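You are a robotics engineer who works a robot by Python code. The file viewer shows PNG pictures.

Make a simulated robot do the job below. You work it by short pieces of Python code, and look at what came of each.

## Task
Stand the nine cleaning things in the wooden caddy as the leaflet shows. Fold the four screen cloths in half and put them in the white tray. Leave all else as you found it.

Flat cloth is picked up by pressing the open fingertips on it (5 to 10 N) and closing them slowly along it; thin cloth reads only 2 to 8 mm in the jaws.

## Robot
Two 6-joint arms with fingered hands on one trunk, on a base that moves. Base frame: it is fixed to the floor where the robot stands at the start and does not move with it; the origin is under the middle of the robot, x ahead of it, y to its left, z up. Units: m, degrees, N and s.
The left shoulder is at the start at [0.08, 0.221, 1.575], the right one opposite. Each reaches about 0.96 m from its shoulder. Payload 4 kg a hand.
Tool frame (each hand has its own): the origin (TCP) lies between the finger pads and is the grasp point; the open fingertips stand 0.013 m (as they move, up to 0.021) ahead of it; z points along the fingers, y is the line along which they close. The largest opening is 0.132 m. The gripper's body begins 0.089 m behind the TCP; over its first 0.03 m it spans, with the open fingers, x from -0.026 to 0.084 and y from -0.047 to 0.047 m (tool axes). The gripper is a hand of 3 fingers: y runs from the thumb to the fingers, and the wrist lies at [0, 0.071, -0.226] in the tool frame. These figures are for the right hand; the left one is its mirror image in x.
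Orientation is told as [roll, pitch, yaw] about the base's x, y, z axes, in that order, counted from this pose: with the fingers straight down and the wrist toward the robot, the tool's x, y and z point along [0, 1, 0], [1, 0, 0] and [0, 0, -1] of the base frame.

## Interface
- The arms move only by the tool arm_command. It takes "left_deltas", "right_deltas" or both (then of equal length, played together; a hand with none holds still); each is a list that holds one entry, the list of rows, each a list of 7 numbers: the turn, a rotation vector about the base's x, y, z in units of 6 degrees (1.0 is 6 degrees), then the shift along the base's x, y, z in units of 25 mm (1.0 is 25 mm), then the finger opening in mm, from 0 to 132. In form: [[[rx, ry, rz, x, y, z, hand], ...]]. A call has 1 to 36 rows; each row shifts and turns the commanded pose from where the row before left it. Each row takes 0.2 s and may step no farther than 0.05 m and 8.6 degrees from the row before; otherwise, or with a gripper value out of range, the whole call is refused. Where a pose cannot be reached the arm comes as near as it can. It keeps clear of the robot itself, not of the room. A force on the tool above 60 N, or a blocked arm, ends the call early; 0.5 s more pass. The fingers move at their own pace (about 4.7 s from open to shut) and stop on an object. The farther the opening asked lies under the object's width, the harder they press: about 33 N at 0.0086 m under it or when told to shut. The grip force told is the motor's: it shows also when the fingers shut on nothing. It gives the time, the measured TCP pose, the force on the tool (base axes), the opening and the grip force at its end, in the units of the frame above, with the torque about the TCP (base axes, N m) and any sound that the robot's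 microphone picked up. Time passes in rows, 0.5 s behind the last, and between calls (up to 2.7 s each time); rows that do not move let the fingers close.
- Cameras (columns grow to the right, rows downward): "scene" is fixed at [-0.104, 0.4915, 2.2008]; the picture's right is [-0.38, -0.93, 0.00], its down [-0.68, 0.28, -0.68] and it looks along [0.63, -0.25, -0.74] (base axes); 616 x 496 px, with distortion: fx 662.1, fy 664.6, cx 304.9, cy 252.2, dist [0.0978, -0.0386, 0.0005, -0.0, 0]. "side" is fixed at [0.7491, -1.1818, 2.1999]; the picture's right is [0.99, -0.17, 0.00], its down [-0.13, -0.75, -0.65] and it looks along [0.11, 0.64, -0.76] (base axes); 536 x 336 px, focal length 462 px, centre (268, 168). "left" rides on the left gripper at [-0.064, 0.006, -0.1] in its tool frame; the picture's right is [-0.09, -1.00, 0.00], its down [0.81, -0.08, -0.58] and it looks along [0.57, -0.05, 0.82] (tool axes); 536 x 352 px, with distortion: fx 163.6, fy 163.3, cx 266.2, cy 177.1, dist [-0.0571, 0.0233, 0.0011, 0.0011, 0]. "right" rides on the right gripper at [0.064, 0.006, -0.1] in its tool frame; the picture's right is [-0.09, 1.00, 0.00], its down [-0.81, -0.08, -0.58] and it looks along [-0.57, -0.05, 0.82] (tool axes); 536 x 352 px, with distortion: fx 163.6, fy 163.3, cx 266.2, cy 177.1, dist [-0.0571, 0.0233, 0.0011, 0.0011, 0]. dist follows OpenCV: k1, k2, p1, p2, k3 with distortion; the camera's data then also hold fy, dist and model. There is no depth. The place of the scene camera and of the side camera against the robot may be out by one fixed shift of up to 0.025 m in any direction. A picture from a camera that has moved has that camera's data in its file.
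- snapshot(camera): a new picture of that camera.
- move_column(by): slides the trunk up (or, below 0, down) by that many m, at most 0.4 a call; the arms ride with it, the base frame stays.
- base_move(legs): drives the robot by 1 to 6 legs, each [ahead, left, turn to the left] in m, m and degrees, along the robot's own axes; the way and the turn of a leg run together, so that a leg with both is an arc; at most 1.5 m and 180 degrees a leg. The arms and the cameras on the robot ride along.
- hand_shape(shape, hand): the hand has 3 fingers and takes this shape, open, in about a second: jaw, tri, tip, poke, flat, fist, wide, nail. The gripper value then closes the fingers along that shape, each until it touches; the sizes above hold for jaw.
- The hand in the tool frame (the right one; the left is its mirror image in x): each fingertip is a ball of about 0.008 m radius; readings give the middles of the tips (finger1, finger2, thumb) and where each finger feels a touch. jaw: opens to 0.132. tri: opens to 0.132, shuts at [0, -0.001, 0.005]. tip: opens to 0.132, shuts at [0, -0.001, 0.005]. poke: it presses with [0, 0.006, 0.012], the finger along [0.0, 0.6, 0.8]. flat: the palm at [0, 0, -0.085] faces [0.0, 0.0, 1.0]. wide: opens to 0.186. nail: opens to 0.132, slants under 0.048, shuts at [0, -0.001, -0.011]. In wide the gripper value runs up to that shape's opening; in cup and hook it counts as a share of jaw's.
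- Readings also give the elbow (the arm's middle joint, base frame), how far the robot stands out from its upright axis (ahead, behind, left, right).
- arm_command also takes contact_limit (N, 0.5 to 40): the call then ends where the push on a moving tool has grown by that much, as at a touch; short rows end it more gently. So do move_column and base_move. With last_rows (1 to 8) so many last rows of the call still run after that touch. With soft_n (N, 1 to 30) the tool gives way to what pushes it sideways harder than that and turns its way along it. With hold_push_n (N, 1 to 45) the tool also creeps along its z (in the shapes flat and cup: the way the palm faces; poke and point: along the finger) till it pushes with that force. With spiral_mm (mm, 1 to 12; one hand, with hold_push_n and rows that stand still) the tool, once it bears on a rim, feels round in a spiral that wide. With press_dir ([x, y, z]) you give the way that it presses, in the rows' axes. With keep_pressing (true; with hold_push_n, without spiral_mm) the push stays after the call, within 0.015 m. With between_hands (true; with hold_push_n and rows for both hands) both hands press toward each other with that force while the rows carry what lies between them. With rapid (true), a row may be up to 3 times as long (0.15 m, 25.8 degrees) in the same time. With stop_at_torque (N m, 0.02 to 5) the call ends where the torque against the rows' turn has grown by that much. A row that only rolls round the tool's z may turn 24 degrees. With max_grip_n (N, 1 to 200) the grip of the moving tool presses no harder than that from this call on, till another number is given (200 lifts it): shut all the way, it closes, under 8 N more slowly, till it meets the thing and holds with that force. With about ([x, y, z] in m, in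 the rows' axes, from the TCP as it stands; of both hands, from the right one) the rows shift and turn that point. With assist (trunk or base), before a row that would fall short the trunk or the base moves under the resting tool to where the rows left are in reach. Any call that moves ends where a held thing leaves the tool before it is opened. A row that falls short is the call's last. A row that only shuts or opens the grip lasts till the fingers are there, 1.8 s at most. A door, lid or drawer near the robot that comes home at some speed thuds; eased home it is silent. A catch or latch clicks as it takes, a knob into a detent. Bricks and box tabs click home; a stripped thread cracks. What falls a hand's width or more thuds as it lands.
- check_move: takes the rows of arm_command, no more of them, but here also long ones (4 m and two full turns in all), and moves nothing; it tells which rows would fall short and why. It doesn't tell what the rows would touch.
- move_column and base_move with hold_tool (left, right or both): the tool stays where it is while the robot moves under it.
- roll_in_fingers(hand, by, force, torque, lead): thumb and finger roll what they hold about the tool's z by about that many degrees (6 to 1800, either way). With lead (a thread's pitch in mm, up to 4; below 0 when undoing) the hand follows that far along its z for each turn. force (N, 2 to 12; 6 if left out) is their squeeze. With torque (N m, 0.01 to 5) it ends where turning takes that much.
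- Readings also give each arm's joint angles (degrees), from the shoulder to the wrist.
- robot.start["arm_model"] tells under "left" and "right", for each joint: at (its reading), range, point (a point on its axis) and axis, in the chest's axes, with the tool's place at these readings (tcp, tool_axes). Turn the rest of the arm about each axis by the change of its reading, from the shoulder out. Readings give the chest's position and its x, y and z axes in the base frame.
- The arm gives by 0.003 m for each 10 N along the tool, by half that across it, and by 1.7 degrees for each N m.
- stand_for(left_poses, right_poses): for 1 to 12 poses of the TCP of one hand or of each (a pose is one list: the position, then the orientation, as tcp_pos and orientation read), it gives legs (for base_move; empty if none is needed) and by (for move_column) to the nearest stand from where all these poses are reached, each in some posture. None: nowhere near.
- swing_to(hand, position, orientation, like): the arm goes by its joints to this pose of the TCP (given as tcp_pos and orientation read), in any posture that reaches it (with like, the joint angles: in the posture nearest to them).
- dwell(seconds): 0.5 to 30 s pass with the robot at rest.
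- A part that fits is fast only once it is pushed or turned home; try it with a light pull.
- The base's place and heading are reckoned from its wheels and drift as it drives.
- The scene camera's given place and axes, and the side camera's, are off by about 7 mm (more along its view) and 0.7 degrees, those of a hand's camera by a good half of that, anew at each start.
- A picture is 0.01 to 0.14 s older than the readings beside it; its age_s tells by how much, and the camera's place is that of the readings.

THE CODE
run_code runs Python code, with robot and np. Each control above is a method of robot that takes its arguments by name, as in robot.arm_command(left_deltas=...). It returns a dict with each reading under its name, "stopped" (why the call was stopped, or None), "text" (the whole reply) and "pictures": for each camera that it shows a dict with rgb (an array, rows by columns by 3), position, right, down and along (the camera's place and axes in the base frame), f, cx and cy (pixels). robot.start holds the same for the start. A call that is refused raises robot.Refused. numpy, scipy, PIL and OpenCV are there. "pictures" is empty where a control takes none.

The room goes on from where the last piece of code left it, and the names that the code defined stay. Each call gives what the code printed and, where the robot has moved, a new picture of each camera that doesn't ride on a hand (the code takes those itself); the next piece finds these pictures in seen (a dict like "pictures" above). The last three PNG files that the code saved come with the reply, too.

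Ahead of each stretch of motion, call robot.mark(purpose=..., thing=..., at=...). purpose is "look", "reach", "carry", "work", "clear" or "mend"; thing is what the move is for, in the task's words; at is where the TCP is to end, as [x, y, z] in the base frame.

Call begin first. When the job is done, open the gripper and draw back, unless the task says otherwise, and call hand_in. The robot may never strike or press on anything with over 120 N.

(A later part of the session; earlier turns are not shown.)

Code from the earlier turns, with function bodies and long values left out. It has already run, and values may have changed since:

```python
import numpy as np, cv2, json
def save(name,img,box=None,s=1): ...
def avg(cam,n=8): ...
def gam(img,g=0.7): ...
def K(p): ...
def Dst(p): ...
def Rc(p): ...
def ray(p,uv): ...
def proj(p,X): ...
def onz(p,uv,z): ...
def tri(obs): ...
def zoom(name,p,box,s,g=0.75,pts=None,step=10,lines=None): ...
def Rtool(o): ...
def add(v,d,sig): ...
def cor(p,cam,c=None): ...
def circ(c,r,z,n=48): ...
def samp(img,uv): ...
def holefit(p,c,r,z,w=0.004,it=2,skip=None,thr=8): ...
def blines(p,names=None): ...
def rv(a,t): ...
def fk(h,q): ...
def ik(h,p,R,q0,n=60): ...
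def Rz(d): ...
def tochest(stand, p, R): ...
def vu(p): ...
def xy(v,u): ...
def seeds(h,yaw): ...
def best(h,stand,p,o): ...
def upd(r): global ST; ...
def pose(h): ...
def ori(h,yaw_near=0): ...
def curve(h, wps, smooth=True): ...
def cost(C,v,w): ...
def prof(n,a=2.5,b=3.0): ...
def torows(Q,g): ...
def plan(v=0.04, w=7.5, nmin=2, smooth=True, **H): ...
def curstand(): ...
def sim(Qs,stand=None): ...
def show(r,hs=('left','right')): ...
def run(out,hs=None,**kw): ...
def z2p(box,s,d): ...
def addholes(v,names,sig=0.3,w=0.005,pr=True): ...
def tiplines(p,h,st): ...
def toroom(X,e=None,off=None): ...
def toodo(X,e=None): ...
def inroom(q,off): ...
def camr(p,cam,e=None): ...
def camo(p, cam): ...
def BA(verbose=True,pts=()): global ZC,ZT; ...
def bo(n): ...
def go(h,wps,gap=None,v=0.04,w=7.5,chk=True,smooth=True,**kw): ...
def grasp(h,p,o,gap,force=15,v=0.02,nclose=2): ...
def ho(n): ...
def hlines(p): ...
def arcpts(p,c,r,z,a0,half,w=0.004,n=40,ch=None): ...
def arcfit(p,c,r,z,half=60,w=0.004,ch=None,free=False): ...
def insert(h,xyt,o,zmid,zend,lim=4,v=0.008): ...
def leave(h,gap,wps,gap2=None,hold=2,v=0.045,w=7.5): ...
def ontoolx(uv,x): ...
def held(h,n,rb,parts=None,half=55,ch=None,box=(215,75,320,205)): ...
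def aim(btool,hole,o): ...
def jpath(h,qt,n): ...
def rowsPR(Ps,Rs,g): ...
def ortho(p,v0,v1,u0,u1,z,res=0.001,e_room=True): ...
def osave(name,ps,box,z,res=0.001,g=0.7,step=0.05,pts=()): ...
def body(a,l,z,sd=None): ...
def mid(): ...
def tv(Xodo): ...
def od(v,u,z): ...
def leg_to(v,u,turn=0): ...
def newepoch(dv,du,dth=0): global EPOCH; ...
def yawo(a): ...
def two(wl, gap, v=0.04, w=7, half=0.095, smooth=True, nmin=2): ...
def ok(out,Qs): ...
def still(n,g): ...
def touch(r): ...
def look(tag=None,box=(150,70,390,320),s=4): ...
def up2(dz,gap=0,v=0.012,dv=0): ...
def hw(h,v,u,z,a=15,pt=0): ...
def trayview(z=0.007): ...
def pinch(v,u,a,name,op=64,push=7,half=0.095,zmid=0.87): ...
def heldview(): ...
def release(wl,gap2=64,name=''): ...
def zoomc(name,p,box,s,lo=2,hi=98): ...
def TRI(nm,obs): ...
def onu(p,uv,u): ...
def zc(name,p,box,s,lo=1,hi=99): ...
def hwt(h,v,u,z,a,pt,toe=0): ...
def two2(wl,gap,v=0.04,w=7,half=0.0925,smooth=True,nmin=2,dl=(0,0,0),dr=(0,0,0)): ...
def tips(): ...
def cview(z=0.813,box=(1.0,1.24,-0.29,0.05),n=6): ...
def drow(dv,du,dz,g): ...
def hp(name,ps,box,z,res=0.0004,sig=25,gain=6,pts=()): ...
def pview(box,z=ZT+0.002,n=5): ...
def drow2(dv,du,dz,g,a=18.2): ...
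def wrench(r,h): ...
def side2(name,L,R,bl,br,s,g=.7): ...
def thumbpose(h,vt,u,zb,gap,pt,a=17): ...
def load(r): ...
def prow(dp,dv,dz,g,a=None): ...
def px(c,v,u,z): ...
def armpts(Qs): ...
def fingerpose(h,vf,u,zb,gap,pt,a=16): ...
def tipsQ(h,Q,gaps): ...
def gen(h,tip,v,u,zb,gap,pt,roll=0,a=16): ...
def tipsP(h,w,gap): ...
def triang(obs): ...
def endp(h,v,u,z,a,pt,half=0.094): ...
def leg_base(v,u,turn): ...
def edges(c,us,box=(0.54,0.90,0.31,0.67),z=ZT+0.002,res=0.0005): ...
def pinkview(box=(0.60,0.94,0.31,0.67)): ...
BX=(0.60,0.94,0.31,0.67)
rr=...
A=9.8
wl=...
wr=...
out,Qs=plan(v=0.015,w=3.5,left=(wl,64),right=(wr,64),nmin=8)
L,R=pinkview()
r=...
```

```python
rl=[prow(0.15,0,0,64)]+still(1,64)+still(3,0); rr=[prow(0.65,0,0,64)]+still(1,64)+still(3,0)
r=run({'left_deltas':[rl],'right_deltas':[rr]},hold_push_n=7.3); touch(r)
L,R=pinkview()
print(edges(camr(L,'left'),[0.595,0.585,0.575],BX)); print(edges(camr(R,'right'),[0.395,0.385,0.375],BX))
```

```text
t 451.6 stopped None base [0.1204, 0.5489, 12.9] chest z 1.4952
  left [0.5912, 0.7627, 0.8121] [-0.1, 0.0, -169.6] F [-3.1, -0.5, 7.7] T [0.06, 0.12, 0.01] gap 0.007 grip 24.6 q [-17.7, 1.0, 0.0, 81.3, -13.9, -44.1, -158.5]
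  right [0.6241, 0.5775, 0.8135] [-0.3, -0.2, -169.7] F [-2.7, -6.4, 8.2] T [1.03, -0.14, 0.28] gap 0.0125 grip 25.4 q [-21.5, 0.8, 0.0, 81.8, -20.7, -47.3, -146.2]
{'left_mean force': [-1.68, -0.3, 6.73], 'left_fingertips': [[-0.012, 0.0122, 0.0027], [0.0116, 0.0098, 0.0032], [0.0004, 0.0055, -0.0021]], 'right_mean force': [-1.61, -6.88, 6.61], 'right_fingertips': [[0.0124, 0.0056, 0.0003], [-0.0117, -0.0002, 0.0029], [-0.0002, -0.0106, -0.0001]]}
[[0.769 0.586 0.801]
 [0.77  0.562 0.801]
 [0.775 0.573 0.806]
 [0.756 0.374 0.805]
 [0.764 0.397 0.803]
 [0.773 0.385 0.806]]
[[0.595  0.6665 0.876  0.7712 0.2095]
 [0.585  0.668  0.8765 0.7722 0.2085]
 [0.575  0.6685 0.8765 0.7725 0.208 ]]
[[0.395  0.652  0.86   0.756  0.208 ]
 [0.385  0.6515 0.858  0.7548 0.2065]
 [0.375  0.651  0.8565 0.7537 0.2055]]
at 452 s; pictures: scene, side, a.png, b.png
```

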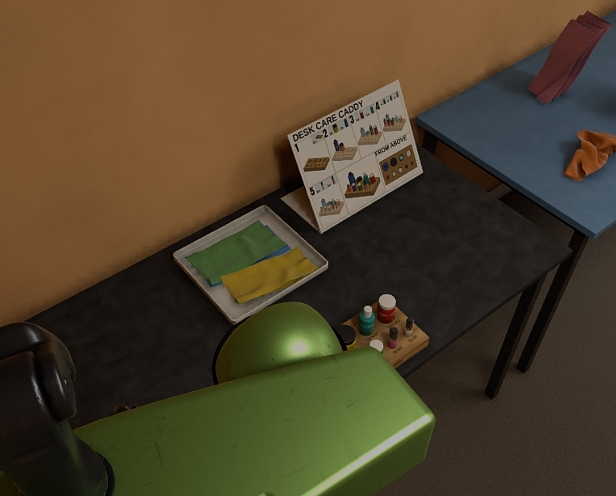

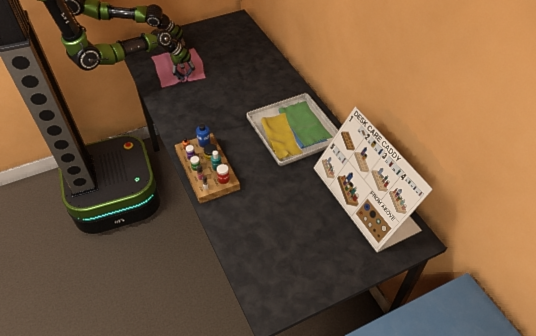

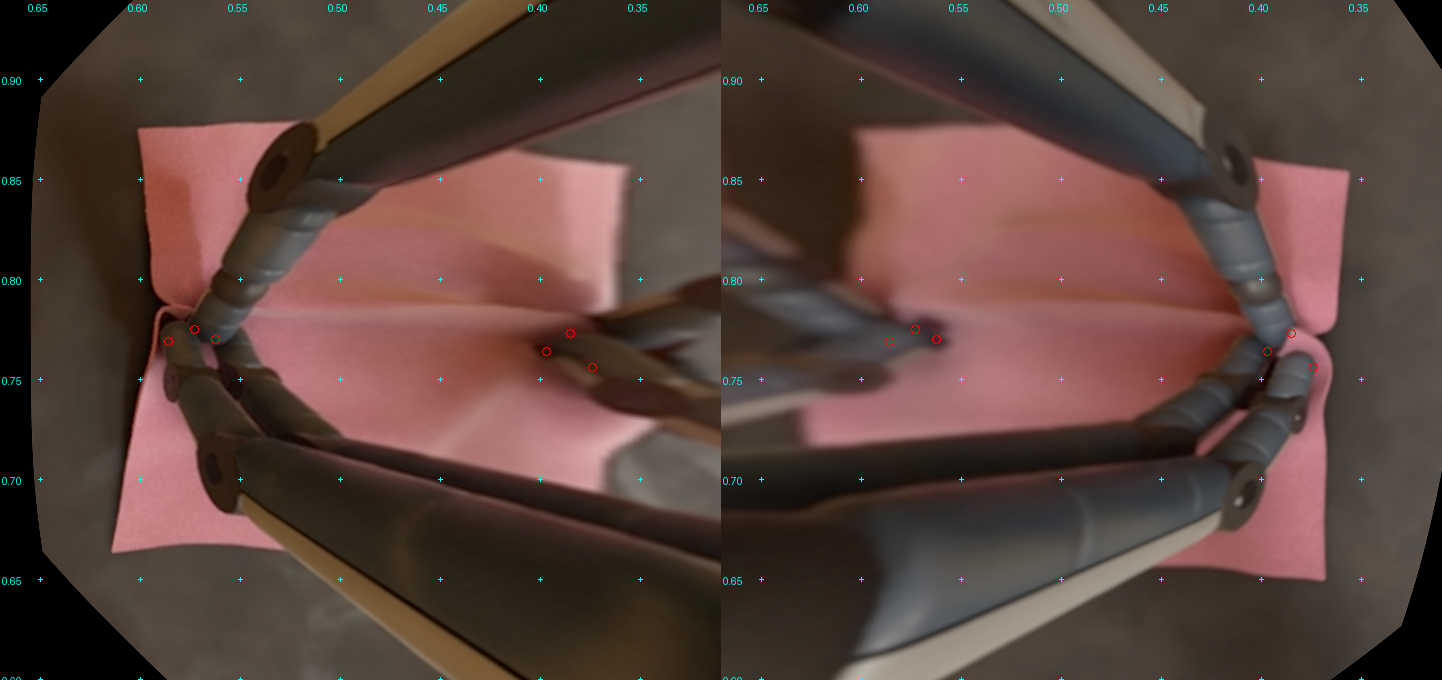

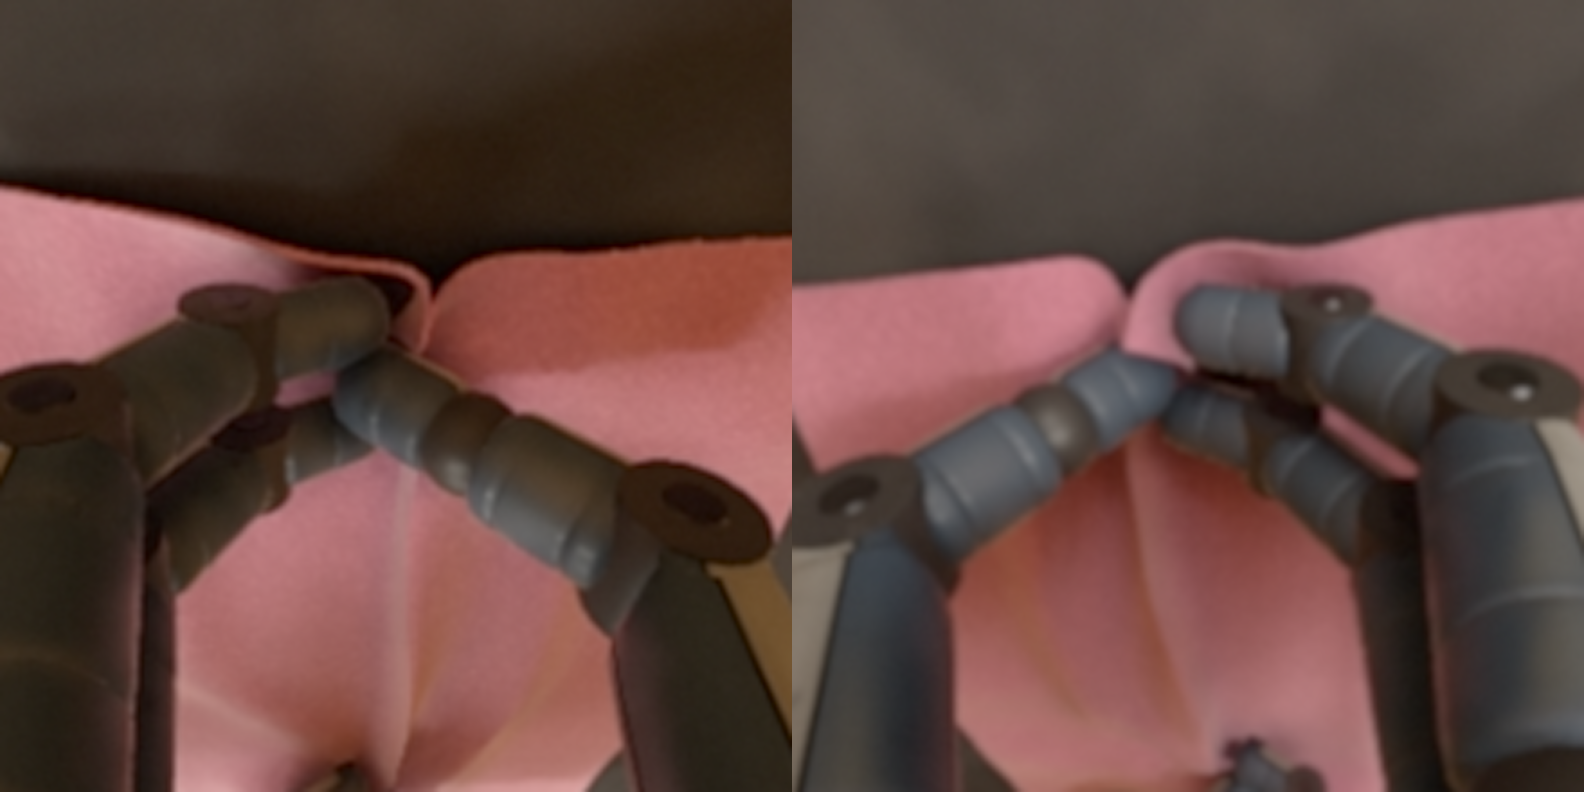

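```python
rows=[drow(0,0,0.005,0)]+[drow(0,0,0.008,0)]*4+[drow(0,0,0.005,0)]
robot.mark(purpose='carry',thing='pink screen cloth',at=[*map(float,od(0.773,0.479,0.853))])
r=run({'left_deltas':[rows],'right_deltas':[rows]}); touch(r)
L,R=pinkview()
print(edges(camr(L,'left'),[0.595,0.585,0.575],BX)); print(edges(camr(R,'right'),[0.395,0.385,0.375],BX))
S=avg('scene',4); D=avg('side',8); zoom('c.png',D,(135,30,225,100),12,step=0)
```

```text
t 453.2 stopped stopped in row 6 (left hand): the held thing left the tool; the commanded pose is now the measured one base [0.1204, 0.5489, 12.9] chest z 1.4951
  left [0.5912, 0.7631, 0.8498] [-0.1, 0.1, -169.6] F [-0.4, -0.1, -0.1] T [0.02, -0.08, -0.01] gap 0.0 grip 3.5 q [-17.7, -0.4, 0.0, 89.4, -12.5, -50.5, -160.5]
  right [0.624, 0.5774, 0.8511] [-0.2, -0.4, -169.8] F [-1.1, -6.3, 1.2] T [0.93, -0.13, 0.23] gap 0.0074 grip 25.1 q [-21.6, -0.4, 0.0, 89.8, -19.0, -53.7, -149.1]
{'left_fingertips': [[-0.0121, 0.0092, 0.0063], [0.0127, 0.0083, 0.006], [0.0001, 0.0004, 0.003]], 'right_fingertips': [[0.012, 0.0051, 0.0007], [-0.0125, 0.0021, 0.005], [-0.0004, -0.0088, 0.0007]]}
[[0.772 0.586 0.836]
 [0.771 0.561 0.836]
 [0.78  0.573 0.839]
 [0.757 0.374 0.842]
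 [0.762 0.398 0.838]
 [0.772 0.385 0.842]]
[[0.595  0.668  0.786  0.727  0.118 ]
 [0.585  0.6695 0.8755 0.7725 0.206 ]
 [0.575  0.6705 0.8745 0.7725 0.204 ]]
[[0.395  0.661  0.8495 0.7552 0.1885]
 [0.385  0.6605 0.847  0.7537 0.1865]
 [0.375  0.66   0.845  0.7525 0.185 ]]
at 453 s; pictures: scene, side, a.png, b.png, c.png
```

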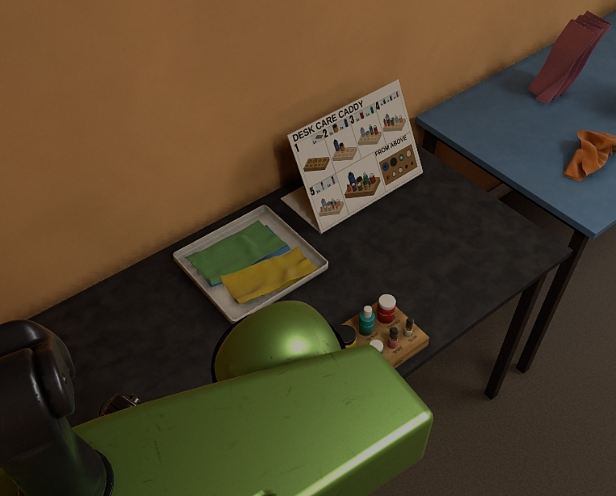

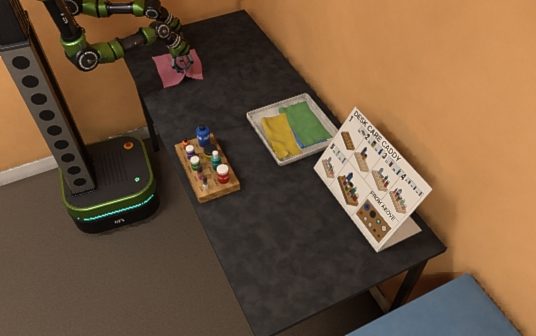

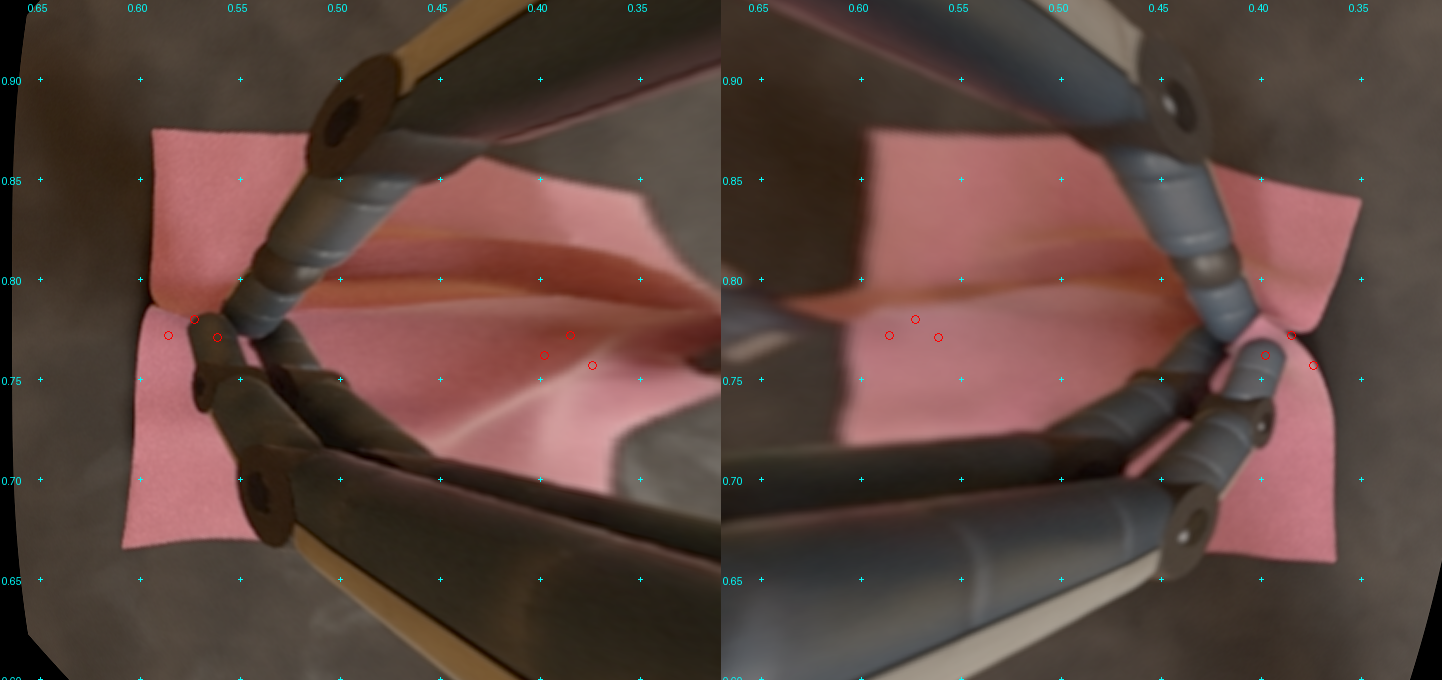

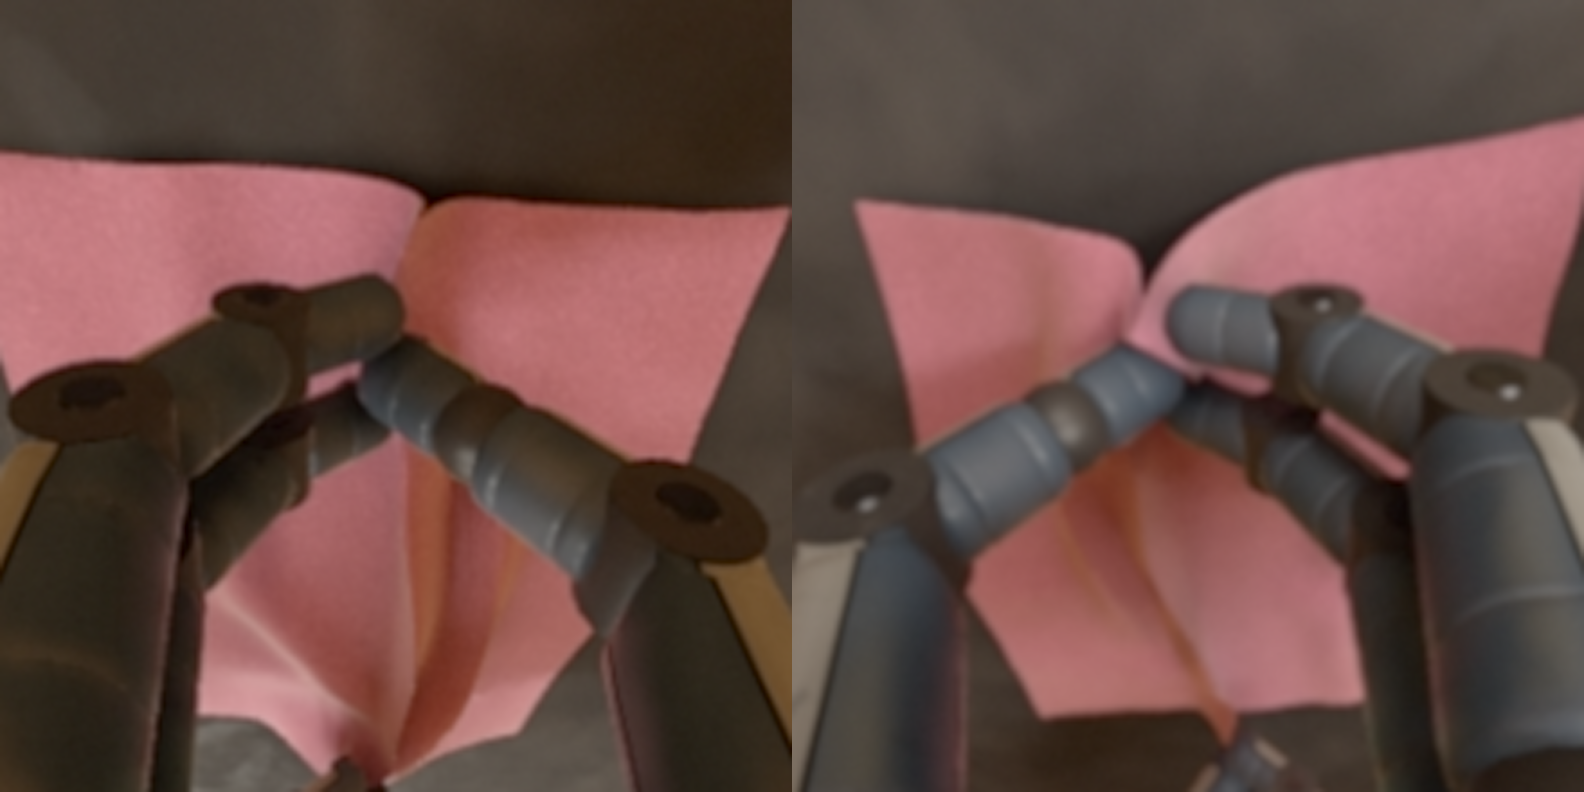

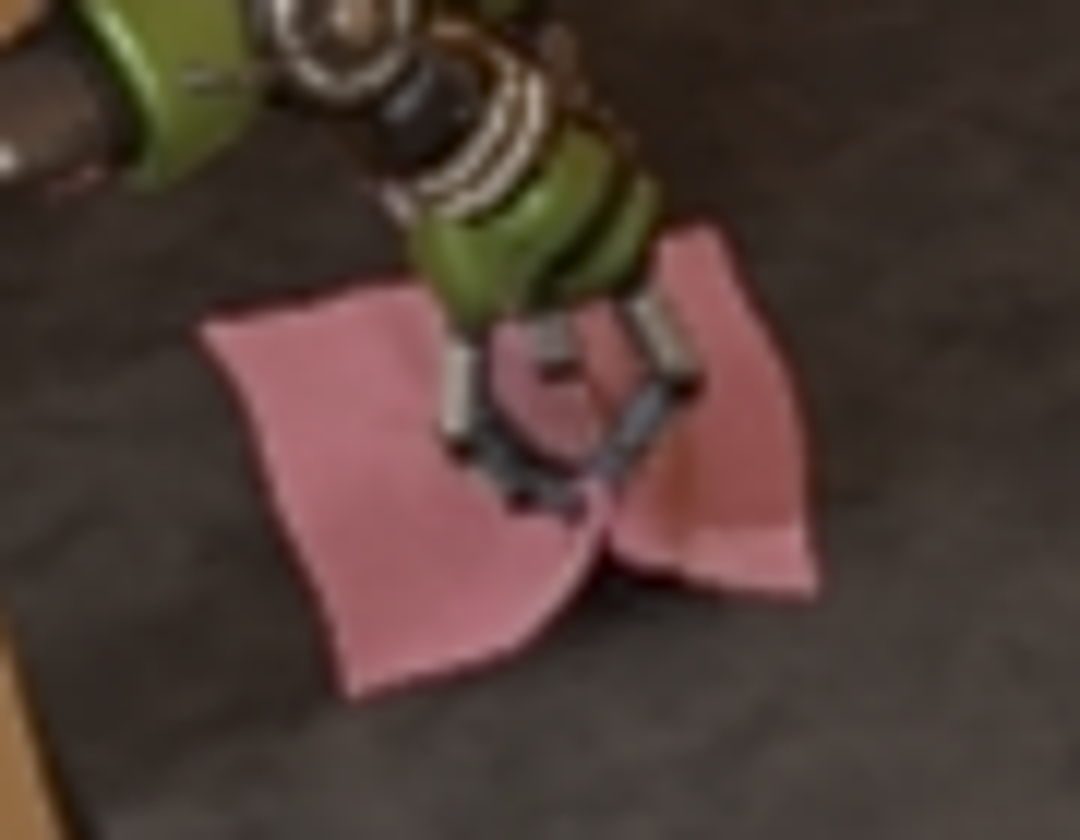

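```python
A=12.5
robot.mark(purpose='mend',thing='pink screen cloth',at=[*map(float,od(0.88,0.478,0.822))])
r=run({'left_deltas':[[drow2(0.003,0,-0.001,40,A)]*4],'right_deltas':[[drow2(0.002,0,-0.003,0,A),drow2(0.002,0,-0.002,40,A),drow2(0.001,0,0,40,A),drow2(0.001,0,0.001,40,A)]]})
wl=[gen('left','thumb',0.855,0.570,0.828,40,-9,0,A),gen('left','thumb',0.863,0.570,0.8045,40,-11,0,A)]
wr=[gen('right','thumb',0.827,0.381,0.832,40,-9,0,A),gen('right','thumb',0.834,0.381,0.8045,40,-13,0,A)]
out,Qs=plan(v=0.013,w=3,left=(wl,40),right=(wr,40),nmin=7); sim(Qs); ok(out,Qs)
run(out)
L,R=pinkview()
```

```text
t 454.6 stopped None base [0.1204, 0.5489, 12.9] chest z 1.4951
  left [0.6029, 0.7659, 0.8457] [-0.1, 0.1, -169.6] F [-0.4, -0.2, -0.1] T [0.03, -0.07, -0.02] gap 0.0398 grip 0.0 q [-17.1, 1.4, 0.0, 86.7, -12.2, -49.5, -161.0]
  right [0.6298, 0.5786, 0.8472] [-0.2, -0.4, -169.8] F [-1.3, -6.4, 1.5] T [0.93, -0.16, 0.23] gap 0.041 grip 0.0 q [-21.2, 0.5, 0.0, 88.1, -18.9, -52.9, -149.2]
left rows 8 min margin 10 at 6 max err 0.0001 elbow z 1.12 q end [ -15.   16.   66.   -9.  -54. -162.]
right rows 8 min margin 12 at 7 max err 0.0001 elbow z 1.12 q end [ -17.   14.   68.   -9.  -57. -160.]
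t 456.8 stopped None base [0.1204, 0.5489, 12.9] chest z 1.4951
  left [0.6448, 0.7759, 0.8215] [-0.1, -10.8, -167.2] F [0.0, 0.3, -0.1] T [-0.04, -0.01, -0.03] gap 0.0398 grip 0.1 q [-14.4, 15.8, 0.0, 65.9, -8.6, -53.4, -162.6]
  right [0.6676, 0.586, 0.8227] [0.1, -13.2, -167.1] F [-1.9, -6.7, 2.8] T [1.02, -0.33, 0.07] gap 0.041 grip 0.0 q [-16.8, 14.6, 0.0, 68.0, -9.2, -57.0, -159.7]
[[0.807 0.584 0.814]
 [0.807 0.56  0.813]
 [0.864 0.57  0.804]
 [0.778 0.372 0.815]
 [0.78  0.396 0.816]
 [0.835 0.381 0.803]]
at 457 s; pictures: scene, side, a.png, b.png
```

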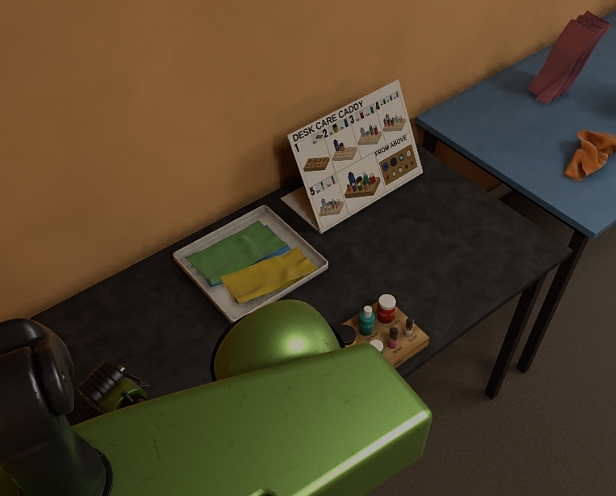

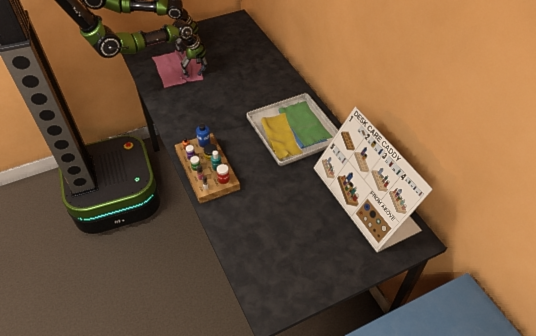

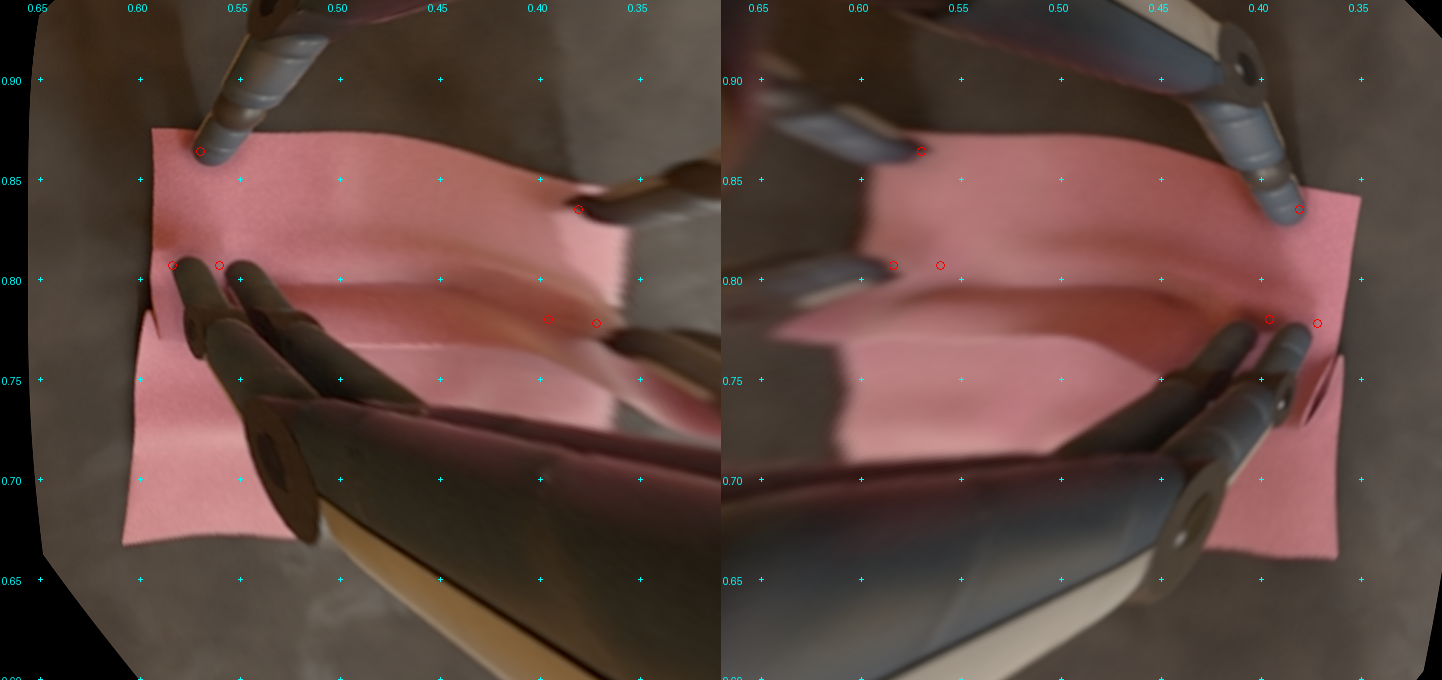

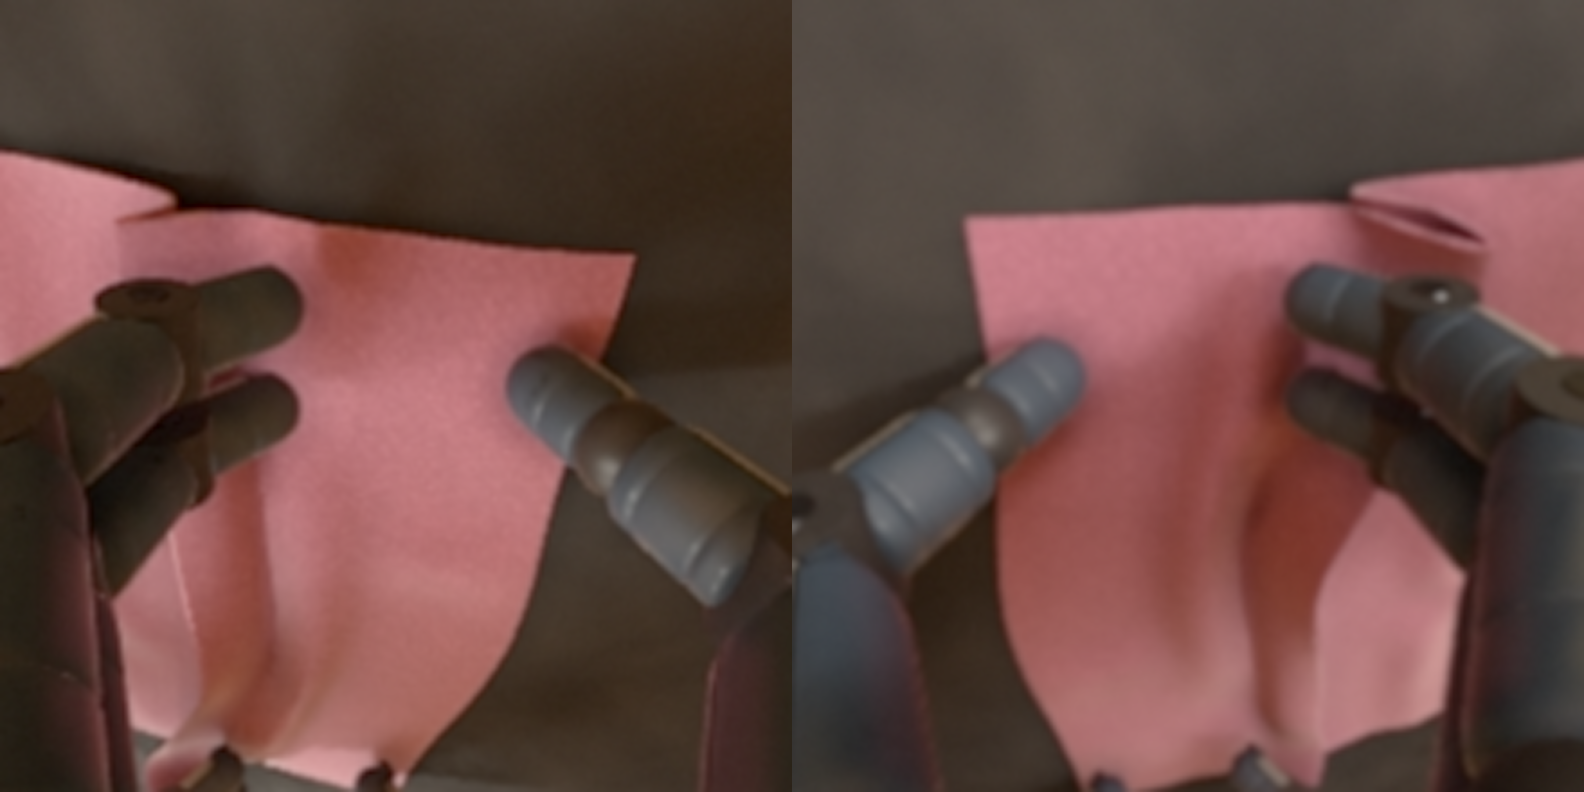

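```python
fr=np.array([.04,.08]+[.095]*8+[.08,.04]); fr/=fr.sum()
rl=still(2,40)+[drow2(0.052*f,0.004*f,0,40,A) for f in fr]; rr=still(2,40)+[drow2(0.073*f,0.004*f,0,40,A) for f in fr]
out={'left_deltas':[rl],'right_deltas':[rr]}; ck=robot.check_move(**out)['text']; assert 'fall short' not in ck, ck
r=run(out,hold_push_n=4)
BX=(0.62,0.96,0.31,0.67); L,R=pinkview(BX)
print(edges(camr(L,'left'),[0.595,0.59,0.585],BX)); print(edges(camr(R,'right'),[0.375,0.37,0.365],BX))
```

```text
t 460.2 stopped None base [0.1204, 0.5489, 12.9] chest z 1.4952
  left [0.6917, 0.7902, 0.8207] [-0.1, -10.5, -167.2] F [-5.1, -1.5, 8.3] T [-0.02, -0.1, -0.03] gap 0.0403 grip 0.1 q [-12.7, 25.7, 0.0, 50.4, -8.3, -47.5, -163.7]
  right [0.7346, 0.6054, 0.8214] [0.1, -12.9, -167.1] F [-8.2, -8.3, 11.9] T [1.05, -0.45, 0.03] gap 0.0403 grip 0.1 q [-15.0, 29.3, 0.0, 44.9, -9.3, -48.3, -160.2]
[[0.856 0.586 0.813]
 [0.856 0.562 0.812]
 [0.914 0.571 0.803]
 [0.848 0.373 0.814]
 [0.849 0.396 0.815]
 [0.904 0.382 0.803]]
[[0.595  0.6835 0.926  0.8048 0.2425]
 [0.59   0.684  0.9265 0.8052 0.2425]
 [0.585  0.685  0.926  0.8055 0.241 ]]
[[0.375  0.6625 0.9075 0.785  0.245 ]
 [0.37   0.6625 0.907  0.7847 0.2445]
 [0.365  0.72   0.907  0.8135 0.187 ]]
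at 460 s; pictures: scene, side, a.png, b.png
```

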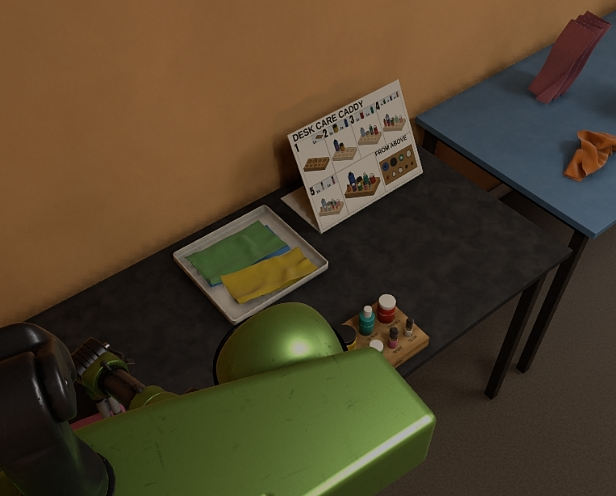

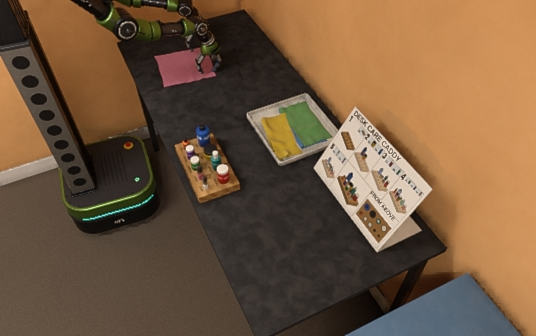

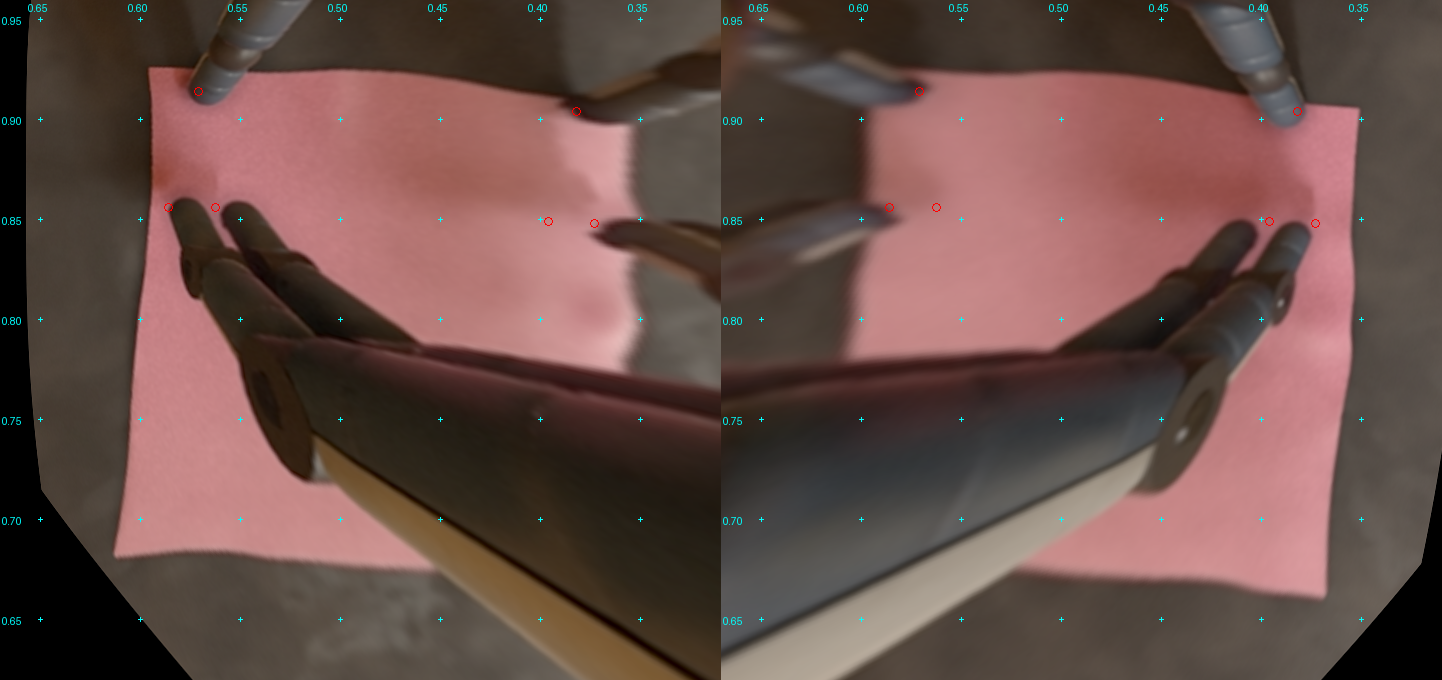

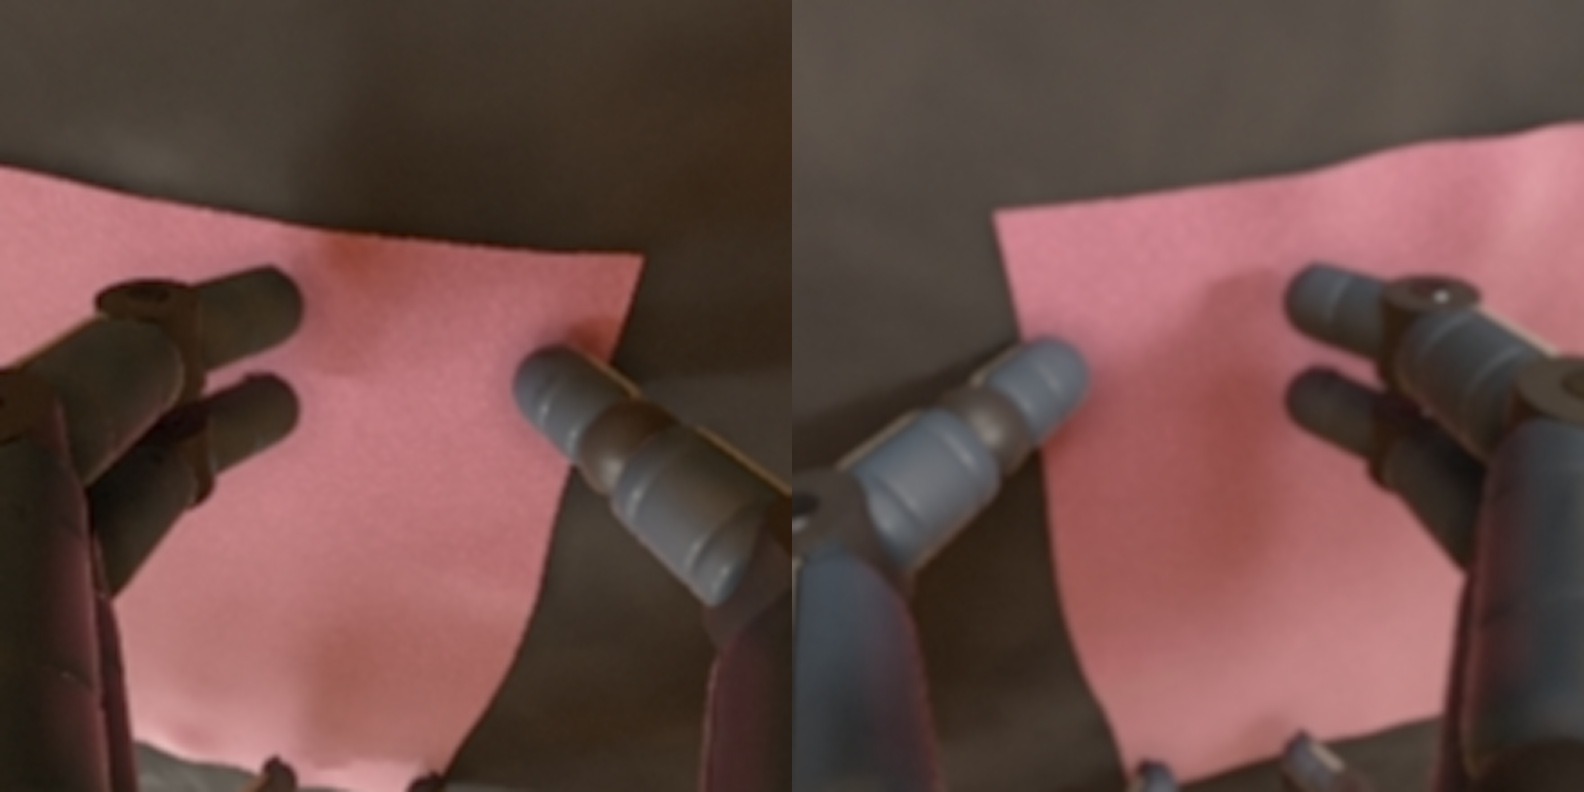

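```python
A=9.5
wl=[gen('left','thumb',0.913,0.571,0.819,40,-10,0,12.5),hwt('left',0.815,0.572,0.836,A+0.5,-2.5,0),hwt('left',0.790,0.572,0.8235,A,-0.8,0)]
wr=[gen('right','thumb',0.903,0.382,0.819,40,-12,0,12.5),hwt('right',0.797,0.385,0.836,A+0.5,-2.5,0),hwt('right',0.770,0.386,0.8235,A,-0.8,0)]
out,Qs=plan(v=0.016,w=3.5,left=(wl,64),right=(wr,64),nmin=8); sim(Qs); ok(out,Qs)
for k in out:
    for rw in out[k][0][:2]: rw[6]=40.
    out[k][0]+=still(2,64)
robot.mark(purpose='reach',thing='pink screen cloth',at=[*map(float,od(0.78,0.479,0.816))])
r=run(out); touch(r)
BASE={h:(np.array(r[h+'_mean force']),np.array(r[h+'_torque'])) for h in('left','right')}
L,R=pinkview(BX)
print(edges(camr(L,'left'),[0.59,0.585,0.575,0.565],BX)); print(edges(camr(R,'right'),[0.395,0.385,0.375],BX))
```

```text
left rows 11 min margin 9 at 2 max err 0.0001 elbow z 1.12 q end [ -17.    2.   82.  -12.  -47. -160.]
right rows 11 min margin 11 at 2 max err 0.0001 elbow z 1.12 q end [ -21.    1.   83.  -20.  -49. -148.]
t 463.2 stopped None base [0.1204, 0.5489, 12.9] chest z 1.4951
  left [0.6024, 0.7654, 0.8204] [0.3, -1.5, -169.9] F [0.2, 0.2, 0.0] T [-0.03, 0.02, -0.02] gap 0.0638 grip 0.1 q [-16.7, 2.9, 0.0, 81.0, -11.4, -46.7, -161.2]
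  right [0.6328, 0.58, 0.8204] [0.0, -0.9, -170.0] F [-0.6, -6.6, 1.3] T [1.0, -0.05, 0.25] gap 0.0643 grip 0.1 q [-21.2, 2.1, 0.0, 81.9, -20.1, -49.1, -147.3]
{'left_mean force': [0.4, 0.0, 0.16], 'left_fingertips': [[-0.013, 0.0392, 0.0047], [0.0116, 0.0398, 0.0054], [-0.0001, -0.041, 0.0042]], 'right_mean force': [-0.68, -6.63, 1.5], 'right_fingertips': [[0.012, 0.0394, 0.005], [-0.0125, 0.04, 0.005], [0.0002, -0.042, 0.0041]]}
[[0.754 0.589 0.809]
 [0.751 0.565 0.808]
 [0.833 0.569 0.807]
 [0.732 0.377 0.808]
 [0.733 0.402 0.808]
 [0.814 0.382 0.808]]
[[0.59   0.6905 0.9335 0.812  0.243 ]
 [0.585  0.691  0.9335 0.8122 0.2425]
 [0.575  0.692  0.933  0.8125 0.241 ]
 [0.565  0.742  0.933  0.8375 0.191 ]]
[[0.395  0.6735 0.918  0.7958 0.2445]
 [0.385  0.6725 0.9175 0.795  0.245 ]
 [0.375  0.671  0.9165 0.7938 0.2455]]
at 463 s; pictures: scene, side, a.png, b.png
```

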